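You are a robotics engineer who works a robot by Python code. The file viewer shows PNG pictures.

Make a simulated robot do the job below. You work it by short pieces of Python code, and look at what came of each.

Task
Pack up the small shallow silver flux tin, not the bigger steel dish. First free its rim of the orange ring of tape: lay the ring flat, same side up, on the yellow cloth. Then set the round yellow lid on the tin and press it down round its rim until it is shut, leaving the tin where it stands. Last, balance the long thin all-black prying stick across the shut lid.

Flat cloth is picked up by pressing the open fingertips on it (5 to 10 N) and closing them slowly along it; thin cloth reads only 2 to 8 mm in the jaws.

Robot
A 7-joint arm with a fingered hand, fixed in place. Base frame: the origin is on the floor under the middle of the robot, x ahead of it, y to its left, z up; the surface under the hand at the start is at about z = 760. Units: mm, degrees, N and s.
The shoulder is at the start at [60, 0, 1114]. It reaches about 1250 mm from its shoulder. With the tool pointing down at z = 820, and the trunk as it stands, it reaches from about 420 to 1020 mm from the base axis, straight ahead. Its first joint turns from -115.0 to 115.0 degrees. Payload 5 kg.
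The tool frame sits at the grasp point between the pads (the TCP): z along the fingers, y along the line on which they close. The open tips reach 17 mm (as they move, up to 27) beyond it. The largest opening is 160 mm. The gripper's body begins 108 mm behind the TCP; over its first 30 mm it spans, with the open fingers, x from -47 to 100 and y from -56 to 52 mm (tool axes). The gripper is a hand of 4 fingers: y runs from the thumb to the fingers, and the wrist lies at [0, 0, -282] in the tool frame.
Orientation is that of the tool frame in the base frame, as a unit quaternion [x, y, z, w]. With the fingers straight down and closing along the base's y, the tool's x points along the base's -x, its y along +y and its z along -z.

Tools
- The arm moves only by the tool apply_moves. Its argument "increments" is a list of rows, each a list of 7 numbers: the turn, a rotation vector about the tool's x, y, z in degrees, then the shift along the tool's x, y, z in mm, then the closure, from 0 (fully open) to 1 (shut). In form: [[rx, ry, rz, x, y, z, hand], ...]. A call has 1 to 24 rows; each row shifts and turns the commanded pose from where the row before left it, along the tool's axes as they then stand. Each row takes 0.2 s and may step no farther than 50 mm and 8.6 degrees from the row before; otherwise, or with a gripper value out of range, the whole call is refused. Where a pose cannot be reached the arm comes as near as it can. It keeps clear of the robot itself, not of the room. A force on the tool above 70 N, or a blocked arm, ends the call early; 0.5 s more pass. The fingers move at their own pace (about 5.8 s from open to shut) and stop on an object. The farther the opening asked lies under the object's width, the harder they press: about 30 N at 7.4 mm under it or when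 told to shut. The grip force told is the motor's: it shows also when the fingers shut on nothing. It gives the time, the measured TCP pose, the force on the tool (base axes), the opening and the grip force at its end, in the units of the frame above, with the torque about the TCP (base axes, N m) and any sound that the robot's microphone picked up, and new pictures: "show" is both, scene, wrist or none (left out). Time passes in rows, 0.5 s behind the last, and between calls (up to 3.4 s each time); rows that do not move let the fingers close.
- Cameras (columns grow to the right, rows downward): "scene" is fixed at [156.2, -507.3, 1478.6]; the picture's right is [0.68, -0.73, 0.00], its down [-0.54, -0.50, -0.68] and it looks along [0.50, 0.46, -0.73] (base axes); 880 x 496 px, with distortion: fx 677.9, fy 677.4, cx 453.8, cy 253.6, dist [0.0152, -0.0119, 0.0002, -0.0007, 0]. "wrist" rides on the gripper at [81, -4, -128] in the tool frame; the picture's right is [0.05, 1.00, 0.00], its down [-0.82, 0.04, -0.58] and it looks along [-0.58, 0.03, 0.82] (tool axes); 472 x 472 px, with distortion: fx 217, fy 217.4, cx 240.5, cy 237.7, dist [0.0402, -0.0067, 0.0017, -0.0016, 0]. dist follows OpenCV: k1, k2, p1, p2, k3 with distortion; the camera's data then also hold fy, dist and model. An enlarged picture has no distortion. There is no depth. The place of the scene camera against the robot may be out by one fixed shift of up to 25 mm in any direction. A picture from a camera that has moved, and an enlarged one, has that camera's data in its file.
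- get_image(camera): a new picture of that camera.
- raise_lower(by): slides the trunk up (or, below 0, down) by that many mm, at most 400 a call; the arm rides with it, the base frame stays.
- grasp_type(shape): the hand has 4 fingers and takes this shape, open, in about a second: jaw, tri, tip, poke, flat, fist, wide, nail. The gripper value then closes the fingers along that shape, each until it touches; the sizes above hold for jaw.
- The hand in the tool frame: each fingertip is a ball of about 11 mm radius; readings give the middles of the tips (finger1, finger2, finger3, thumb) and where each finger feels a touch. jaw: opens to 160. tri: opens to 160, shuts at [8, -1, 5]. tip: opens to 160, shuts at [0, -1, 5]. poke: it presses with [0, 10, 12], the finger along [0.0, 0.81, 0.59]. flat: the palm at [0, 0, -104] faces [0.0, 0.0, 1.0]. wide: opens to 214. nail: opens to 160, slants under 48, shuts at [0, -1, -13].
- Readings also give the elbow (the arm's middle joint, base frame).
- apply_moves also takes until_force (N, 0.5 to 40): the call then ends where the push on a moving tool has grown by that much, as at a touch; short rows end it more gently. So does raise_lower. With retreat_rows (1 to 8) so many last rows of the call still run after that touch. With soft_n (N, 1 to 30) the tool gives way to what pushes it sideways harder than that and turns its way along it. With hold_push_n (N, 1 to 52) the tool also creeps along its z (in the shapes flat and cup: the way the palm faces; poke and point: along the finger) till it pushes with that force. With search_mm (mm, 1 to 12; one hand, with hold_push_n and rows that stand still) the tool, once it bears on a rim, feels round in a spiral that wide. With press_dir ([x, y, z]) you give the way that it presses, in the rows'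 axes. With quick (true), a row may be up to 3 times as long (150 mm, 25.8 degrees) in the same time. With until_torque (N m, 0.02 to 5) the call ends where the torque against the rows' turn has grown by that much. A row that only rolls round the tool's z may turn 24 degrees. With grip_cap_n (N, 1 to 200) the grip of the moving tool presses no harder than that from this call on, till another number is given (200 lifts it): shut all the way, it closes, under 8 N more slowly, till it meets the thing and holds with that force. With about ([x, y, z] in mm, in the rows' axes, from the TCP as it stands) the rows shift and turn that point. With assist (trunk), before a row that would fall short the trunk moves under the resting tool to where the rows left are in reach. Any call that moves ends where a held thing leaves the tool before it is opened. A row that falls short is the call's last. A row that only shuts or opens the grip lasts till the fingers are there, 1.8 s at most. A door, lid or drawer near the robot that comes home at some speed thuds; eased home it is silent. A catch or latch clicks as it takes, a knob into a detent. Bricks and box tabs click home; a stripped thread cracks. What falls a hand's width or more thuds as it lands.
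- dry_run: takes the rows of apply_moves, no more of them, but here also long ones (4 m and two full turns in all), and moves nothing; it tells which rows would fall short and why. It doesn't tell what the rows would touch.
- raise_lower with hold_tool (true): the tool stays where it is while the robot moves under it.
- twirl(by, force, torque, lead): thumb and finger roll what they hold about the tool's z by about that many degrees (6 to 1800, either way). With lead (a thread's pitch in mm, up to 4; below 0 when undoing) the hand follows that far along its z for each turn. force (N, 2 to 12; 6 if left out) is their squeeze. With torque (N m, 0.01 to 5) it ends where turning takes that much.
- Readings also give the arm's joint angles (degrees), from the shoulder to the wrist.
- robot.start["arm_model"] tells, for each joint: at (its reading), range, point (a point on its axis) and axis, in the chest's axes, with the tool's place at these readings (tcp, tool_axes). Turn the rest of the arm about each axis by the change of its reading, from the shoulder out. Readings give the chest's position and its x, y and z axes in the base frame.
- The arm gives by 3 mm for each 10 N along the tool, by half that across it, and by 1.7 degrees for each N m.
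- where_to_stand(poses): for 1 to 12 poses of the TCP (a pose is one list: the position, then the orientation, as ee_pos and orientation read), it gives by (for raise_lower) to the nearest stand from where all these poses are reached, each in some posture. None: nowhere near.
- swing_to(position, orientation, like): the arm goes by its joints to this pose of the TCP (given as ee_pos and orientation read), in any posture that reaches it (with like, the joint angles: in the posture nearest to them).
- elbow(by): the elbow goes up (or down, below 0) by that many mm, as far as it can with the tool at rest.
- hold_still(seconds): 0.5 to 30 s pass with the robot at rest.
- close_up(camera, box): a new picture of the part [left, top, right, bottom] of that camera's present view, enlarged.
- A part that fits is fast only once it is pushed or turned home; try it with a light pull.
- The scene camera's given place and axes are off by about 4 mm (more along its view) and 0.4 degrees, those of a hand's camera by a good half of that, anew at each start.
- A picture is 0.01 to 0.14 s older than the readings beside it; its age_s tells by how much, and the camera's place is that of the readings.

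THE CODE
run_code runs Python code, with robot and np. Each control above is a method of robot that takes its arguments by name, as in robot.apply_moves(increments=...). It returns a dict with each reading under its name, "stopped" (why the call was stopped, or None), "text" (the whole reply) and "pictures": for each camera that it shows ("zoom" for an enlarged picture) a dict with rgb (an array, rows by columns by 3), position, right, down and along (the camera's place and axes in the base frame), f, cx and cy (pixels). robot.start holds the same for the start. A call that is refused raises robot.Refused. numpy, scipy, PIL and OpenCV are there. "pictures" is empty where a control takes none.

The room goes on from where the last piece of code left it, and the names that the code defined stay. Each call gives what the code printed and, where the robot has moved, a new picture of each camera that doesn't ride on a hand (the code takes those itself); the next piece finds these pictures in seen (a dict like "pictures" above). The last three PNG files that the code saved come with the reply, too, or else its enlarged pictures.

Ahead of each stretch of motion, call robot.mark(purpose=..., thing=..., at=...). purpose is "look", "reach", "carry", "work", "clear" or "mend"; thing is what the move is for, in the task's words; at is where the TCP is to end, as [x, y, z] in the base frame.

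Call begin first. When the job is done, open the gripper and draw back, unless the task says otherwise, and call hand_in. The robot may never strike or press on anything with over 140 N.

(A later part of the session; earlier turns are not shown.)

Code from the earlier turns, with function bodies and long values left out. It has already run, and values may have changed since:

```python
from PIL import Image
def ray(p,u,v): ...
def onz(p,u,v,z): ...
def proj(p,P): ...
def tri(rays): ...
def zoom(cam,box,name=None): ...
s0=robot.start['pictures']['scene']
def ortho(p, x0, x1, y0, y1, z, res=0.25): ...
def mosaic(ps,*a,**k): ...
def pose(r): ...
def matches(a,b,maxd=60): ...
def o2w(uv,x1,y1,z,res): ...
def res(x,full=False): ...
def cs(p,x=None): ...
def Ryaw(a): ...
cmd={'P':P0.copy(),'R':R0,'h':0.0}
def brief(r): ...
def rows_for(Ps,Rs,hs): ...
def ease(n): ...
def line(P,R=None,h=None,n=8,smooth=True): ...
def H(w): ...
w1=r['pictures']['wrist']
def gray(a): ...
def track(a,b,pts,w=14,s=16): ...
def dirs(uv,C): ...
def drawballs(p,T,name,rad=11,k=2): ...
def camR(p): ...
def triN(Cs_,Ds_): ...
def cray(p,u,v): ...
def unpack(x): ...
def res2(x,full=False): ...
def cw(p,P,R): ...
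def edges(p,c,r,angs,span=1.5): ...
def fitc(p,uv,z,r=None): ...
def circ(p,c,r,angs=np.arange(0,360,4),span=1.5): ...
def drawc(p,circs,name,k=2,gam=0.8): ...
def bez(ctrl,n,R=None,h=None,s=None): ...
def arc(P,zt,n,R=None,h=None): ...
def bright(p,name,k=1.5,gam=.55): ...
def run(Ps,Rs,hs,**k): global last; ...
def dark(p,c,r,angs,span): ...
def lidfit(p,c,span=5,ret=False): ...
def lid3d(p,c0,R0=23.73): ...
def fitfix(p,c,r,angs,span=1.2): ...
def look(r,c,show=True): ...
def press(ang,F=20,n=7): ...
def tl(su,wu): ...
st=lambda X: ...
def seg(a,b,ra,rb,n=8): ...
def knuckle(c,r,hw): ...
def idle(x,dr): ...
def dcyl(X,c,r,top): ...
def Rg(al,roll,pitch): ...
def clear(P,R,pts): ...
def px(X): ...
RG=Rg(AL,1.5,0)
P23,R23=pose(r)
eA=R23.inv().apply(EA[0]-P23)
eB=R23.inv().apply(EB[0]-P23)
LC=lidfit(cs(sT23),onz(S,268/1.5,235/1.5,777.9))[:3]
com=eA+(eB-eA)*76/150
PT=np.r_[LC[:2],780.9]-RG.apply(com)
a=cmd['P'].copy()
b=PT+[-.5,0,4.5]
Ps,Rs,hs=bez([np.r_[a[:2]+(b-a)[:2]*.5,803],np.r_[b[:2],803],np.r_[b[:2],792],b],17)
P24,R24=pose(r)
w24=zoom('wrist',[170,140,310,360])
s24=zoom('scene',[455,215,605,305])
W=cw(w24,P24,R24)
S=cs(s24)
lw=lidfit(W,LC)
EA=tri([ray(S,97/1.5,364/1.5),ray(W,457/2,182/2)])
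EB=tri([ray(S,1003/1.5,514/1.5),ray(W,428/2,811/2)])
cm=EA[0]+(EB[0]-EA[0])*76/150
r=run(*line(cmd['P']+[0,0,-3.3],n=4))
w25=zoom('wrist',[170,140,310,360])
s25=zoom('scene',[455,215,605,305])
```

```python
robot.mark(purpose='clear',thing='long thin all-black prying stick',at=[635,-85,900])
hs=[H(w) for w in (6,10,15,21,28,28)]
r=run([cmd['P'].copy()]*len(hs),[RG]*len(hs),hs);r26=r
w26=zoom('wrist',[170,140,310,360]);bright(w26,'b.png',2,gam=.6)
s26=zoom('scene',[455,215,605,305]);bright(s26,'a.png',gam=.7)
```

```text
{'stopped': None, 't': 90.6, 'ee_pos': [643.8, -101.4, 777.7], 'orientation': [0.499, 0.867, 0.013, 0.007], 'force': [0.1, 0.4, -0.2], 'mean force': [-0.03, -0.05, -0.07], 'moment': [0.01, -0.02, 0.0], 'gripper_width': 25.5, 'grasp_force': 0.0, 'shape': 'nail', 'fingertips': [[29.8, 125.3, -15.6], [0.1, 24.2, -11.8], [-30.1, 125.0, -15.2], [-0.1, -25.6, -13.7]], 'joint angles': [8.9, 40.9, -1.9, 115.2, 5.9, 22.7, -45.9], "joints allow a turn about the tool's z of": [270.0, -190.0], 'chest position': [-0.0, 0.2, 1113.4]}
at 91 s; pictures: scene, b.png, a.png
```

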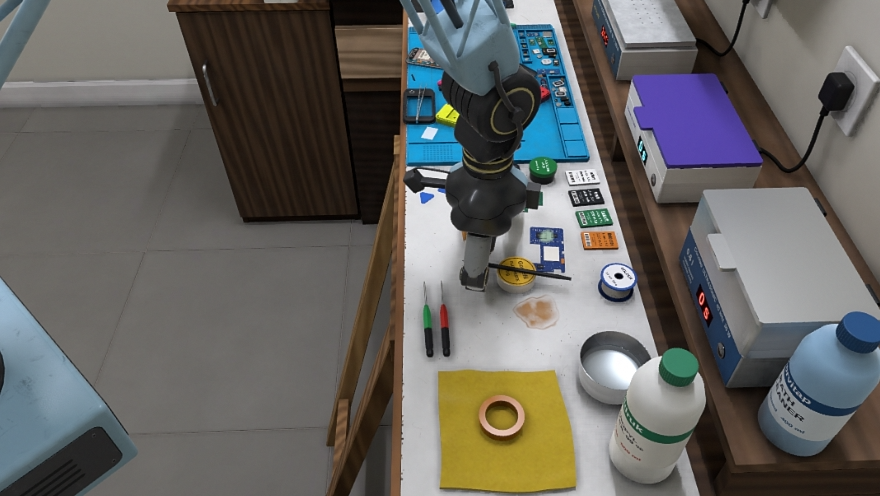

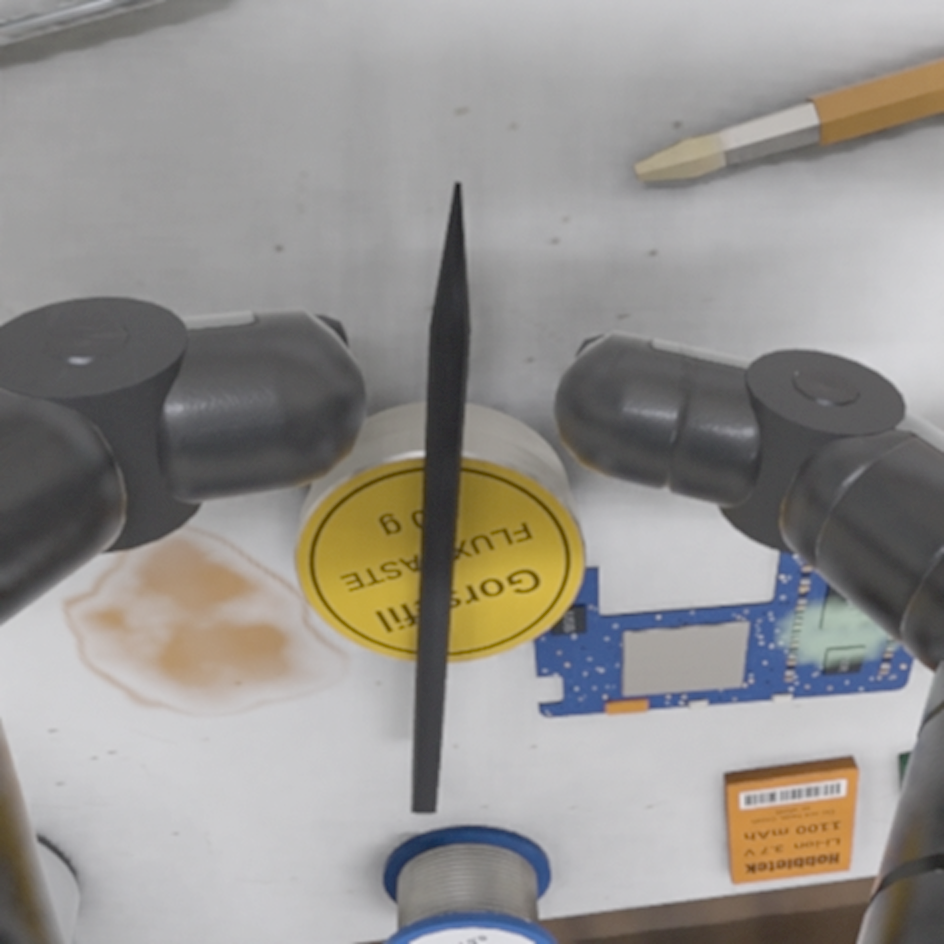

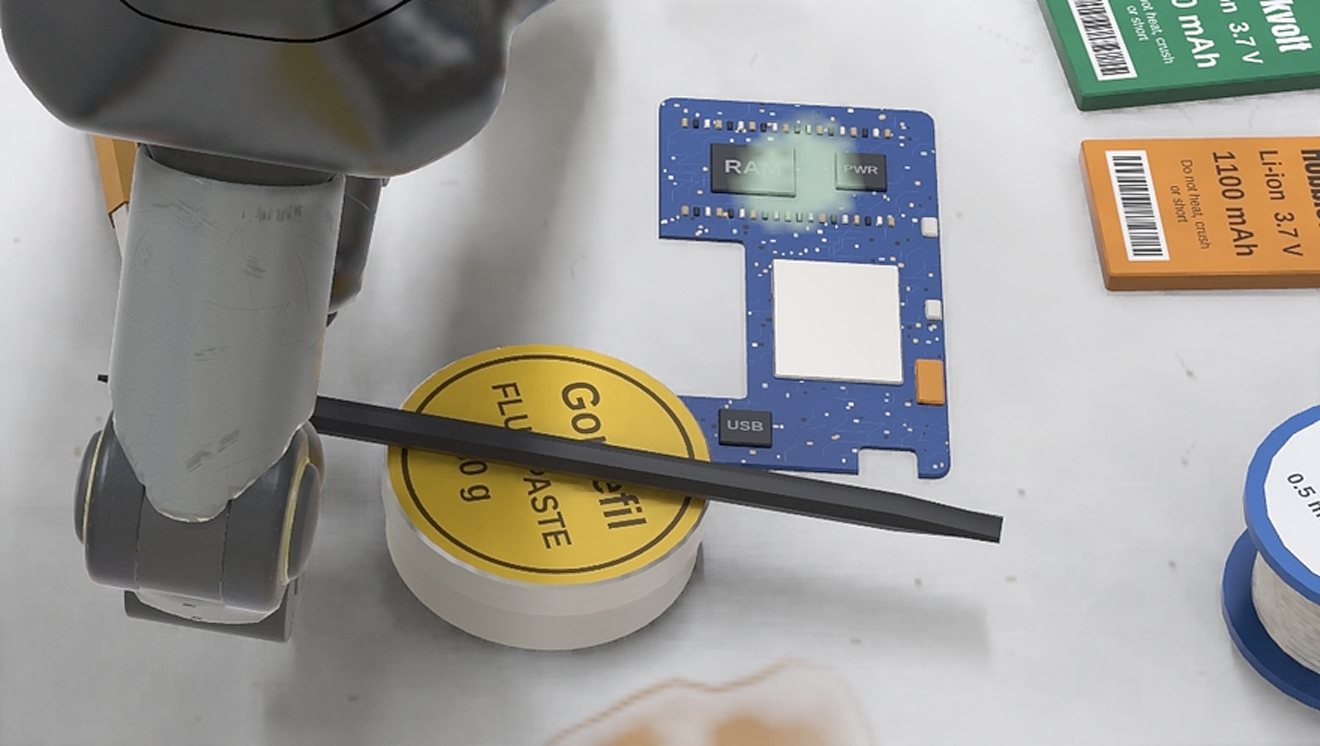

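```python
robot.mark(purpose='clear',thing='long thin all-black prying stick',at=[630,-75,930])
a=cmd['P'].copy()
Ps,Rs,hs=bez([a+[0,0,85],[630,-75,930]],20,h=0.0);hs[:3]=[H(44)]*3
r=run(Ps,Rs,hs);r27=r;P27,R27=pose(r)
f1=zoom('scene',[450,225,600,310],'a.png')
f2_=zoom('scene',[390,150,760,496],'b.png')
print(lidfit(cs(f1),LC),fitfix(cs(f1),[LC[0],LC[1],760.7],25.95,np.arange(135,295,3)))
uv=proj(cw(w1,P27,R27),LC)[0]
wf=zoom('wrist',[uv[0]-45,uv[1]-45,uv[0]+45,uv[1]+45]);print(lid3d(cw(wf,P27,R27),LC))
e=robot.get_image(camera='scene')['pictures']['scene']['rgb']
df=np.clip(np.abs(e.astype(float)/e.mean()*s0['rgb'].mean()-s0['rgb'])*3,0,255).astype(np.uint8)
Image.fromarray(df).resize((1320,744)).save('c.png')
```

```text
{'stopped': None, 't': 94.8, 'ee_pos': [630.4, -76.1, 929.4], 'orientation': [0.499, 0.867, 0.013, 0.007], 'force': [0.1, -0.1, -0.1], 'moment': [-0.02, 0.0, 0.02], 'gripper_width': 160.1, 'grasp_force': 0.0, 'shape': 'nail', 'fingertips': [[29.8, 125.3, -15.6], [-1.1, 91.4, 6.3], [-30.1, 125.0, -15.2], [0.0, -93.3, 3.9]], 'joint angles': [4.3, 25.3, -4.5, 116.9, 4.9, 36.7, -42.3], "joints allow a turn about the tool's z of": [260.0, -190.0], 'chest position': [-0.0, 0.2, 1113.5]}
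[ 664.51 -142.61  777.9    23.71    0.02  104.  ] [ 664.57 -142.6   760.7    25.95    0.02]
[ 664.14 -143.03  778.52    0.07    0.1     0.01  108.  ]
at 95 s; pictures: scene, a.png, b.png, c.png
```

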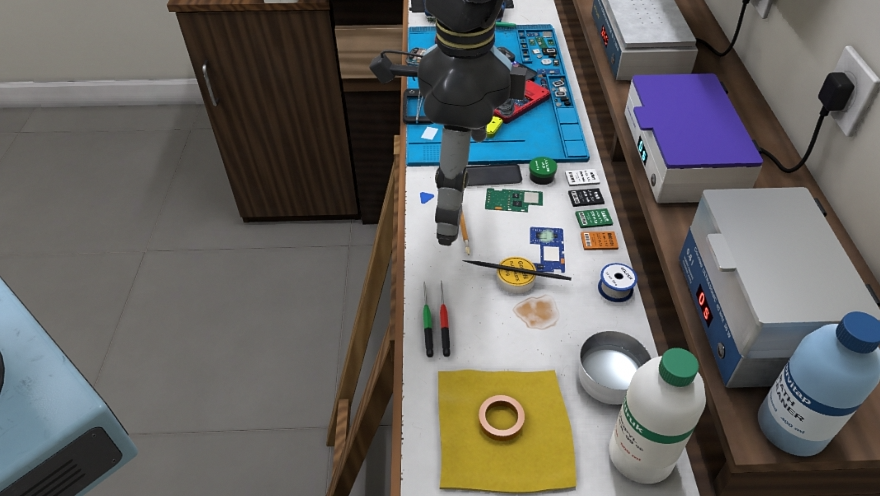

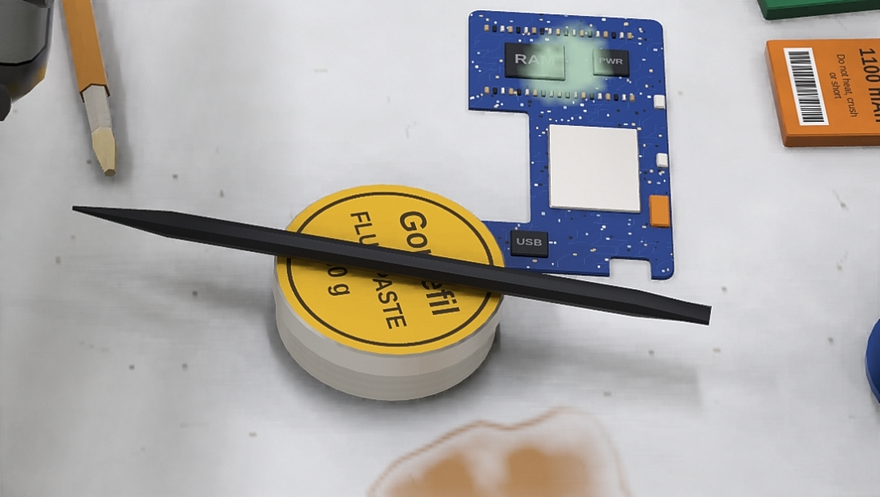

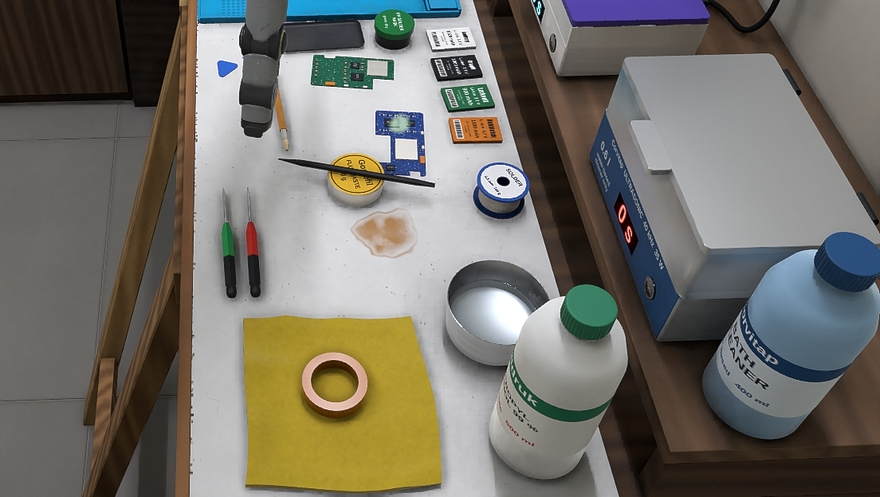

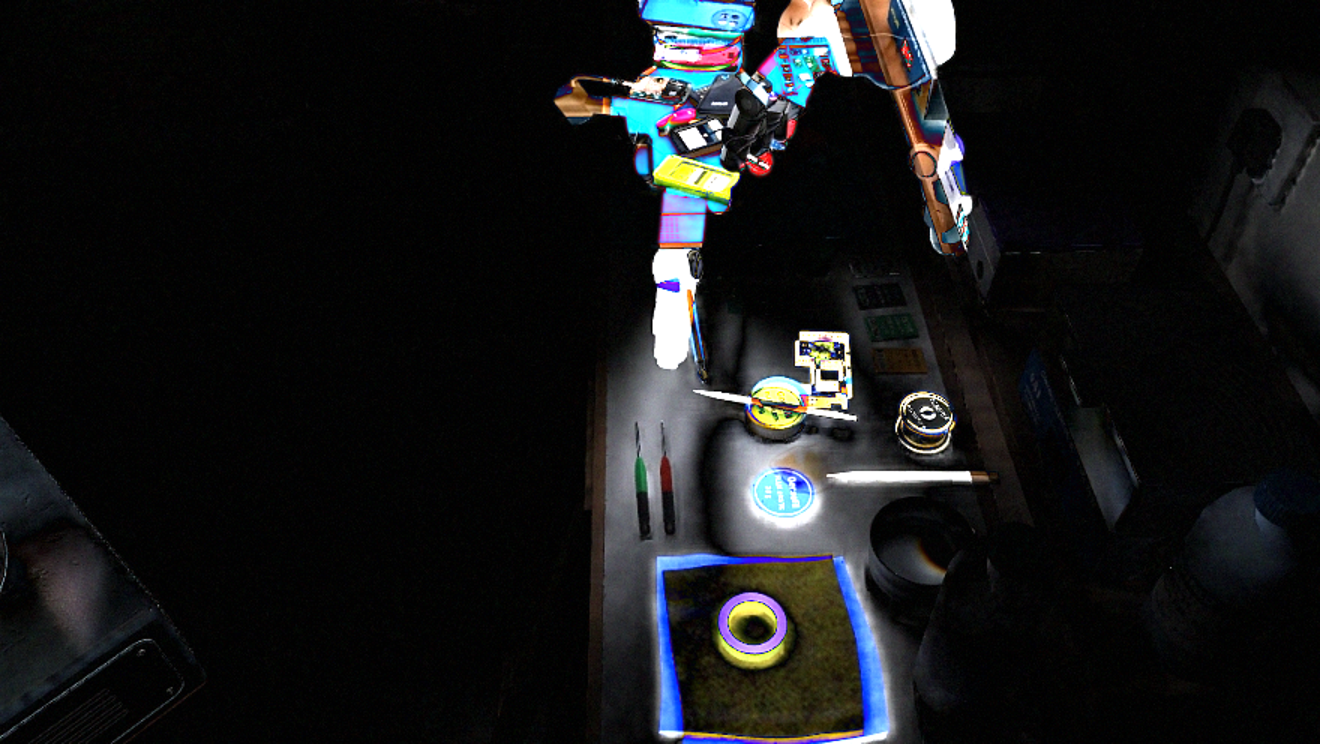

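Request:
hand_in()

```text
Handed in.
```

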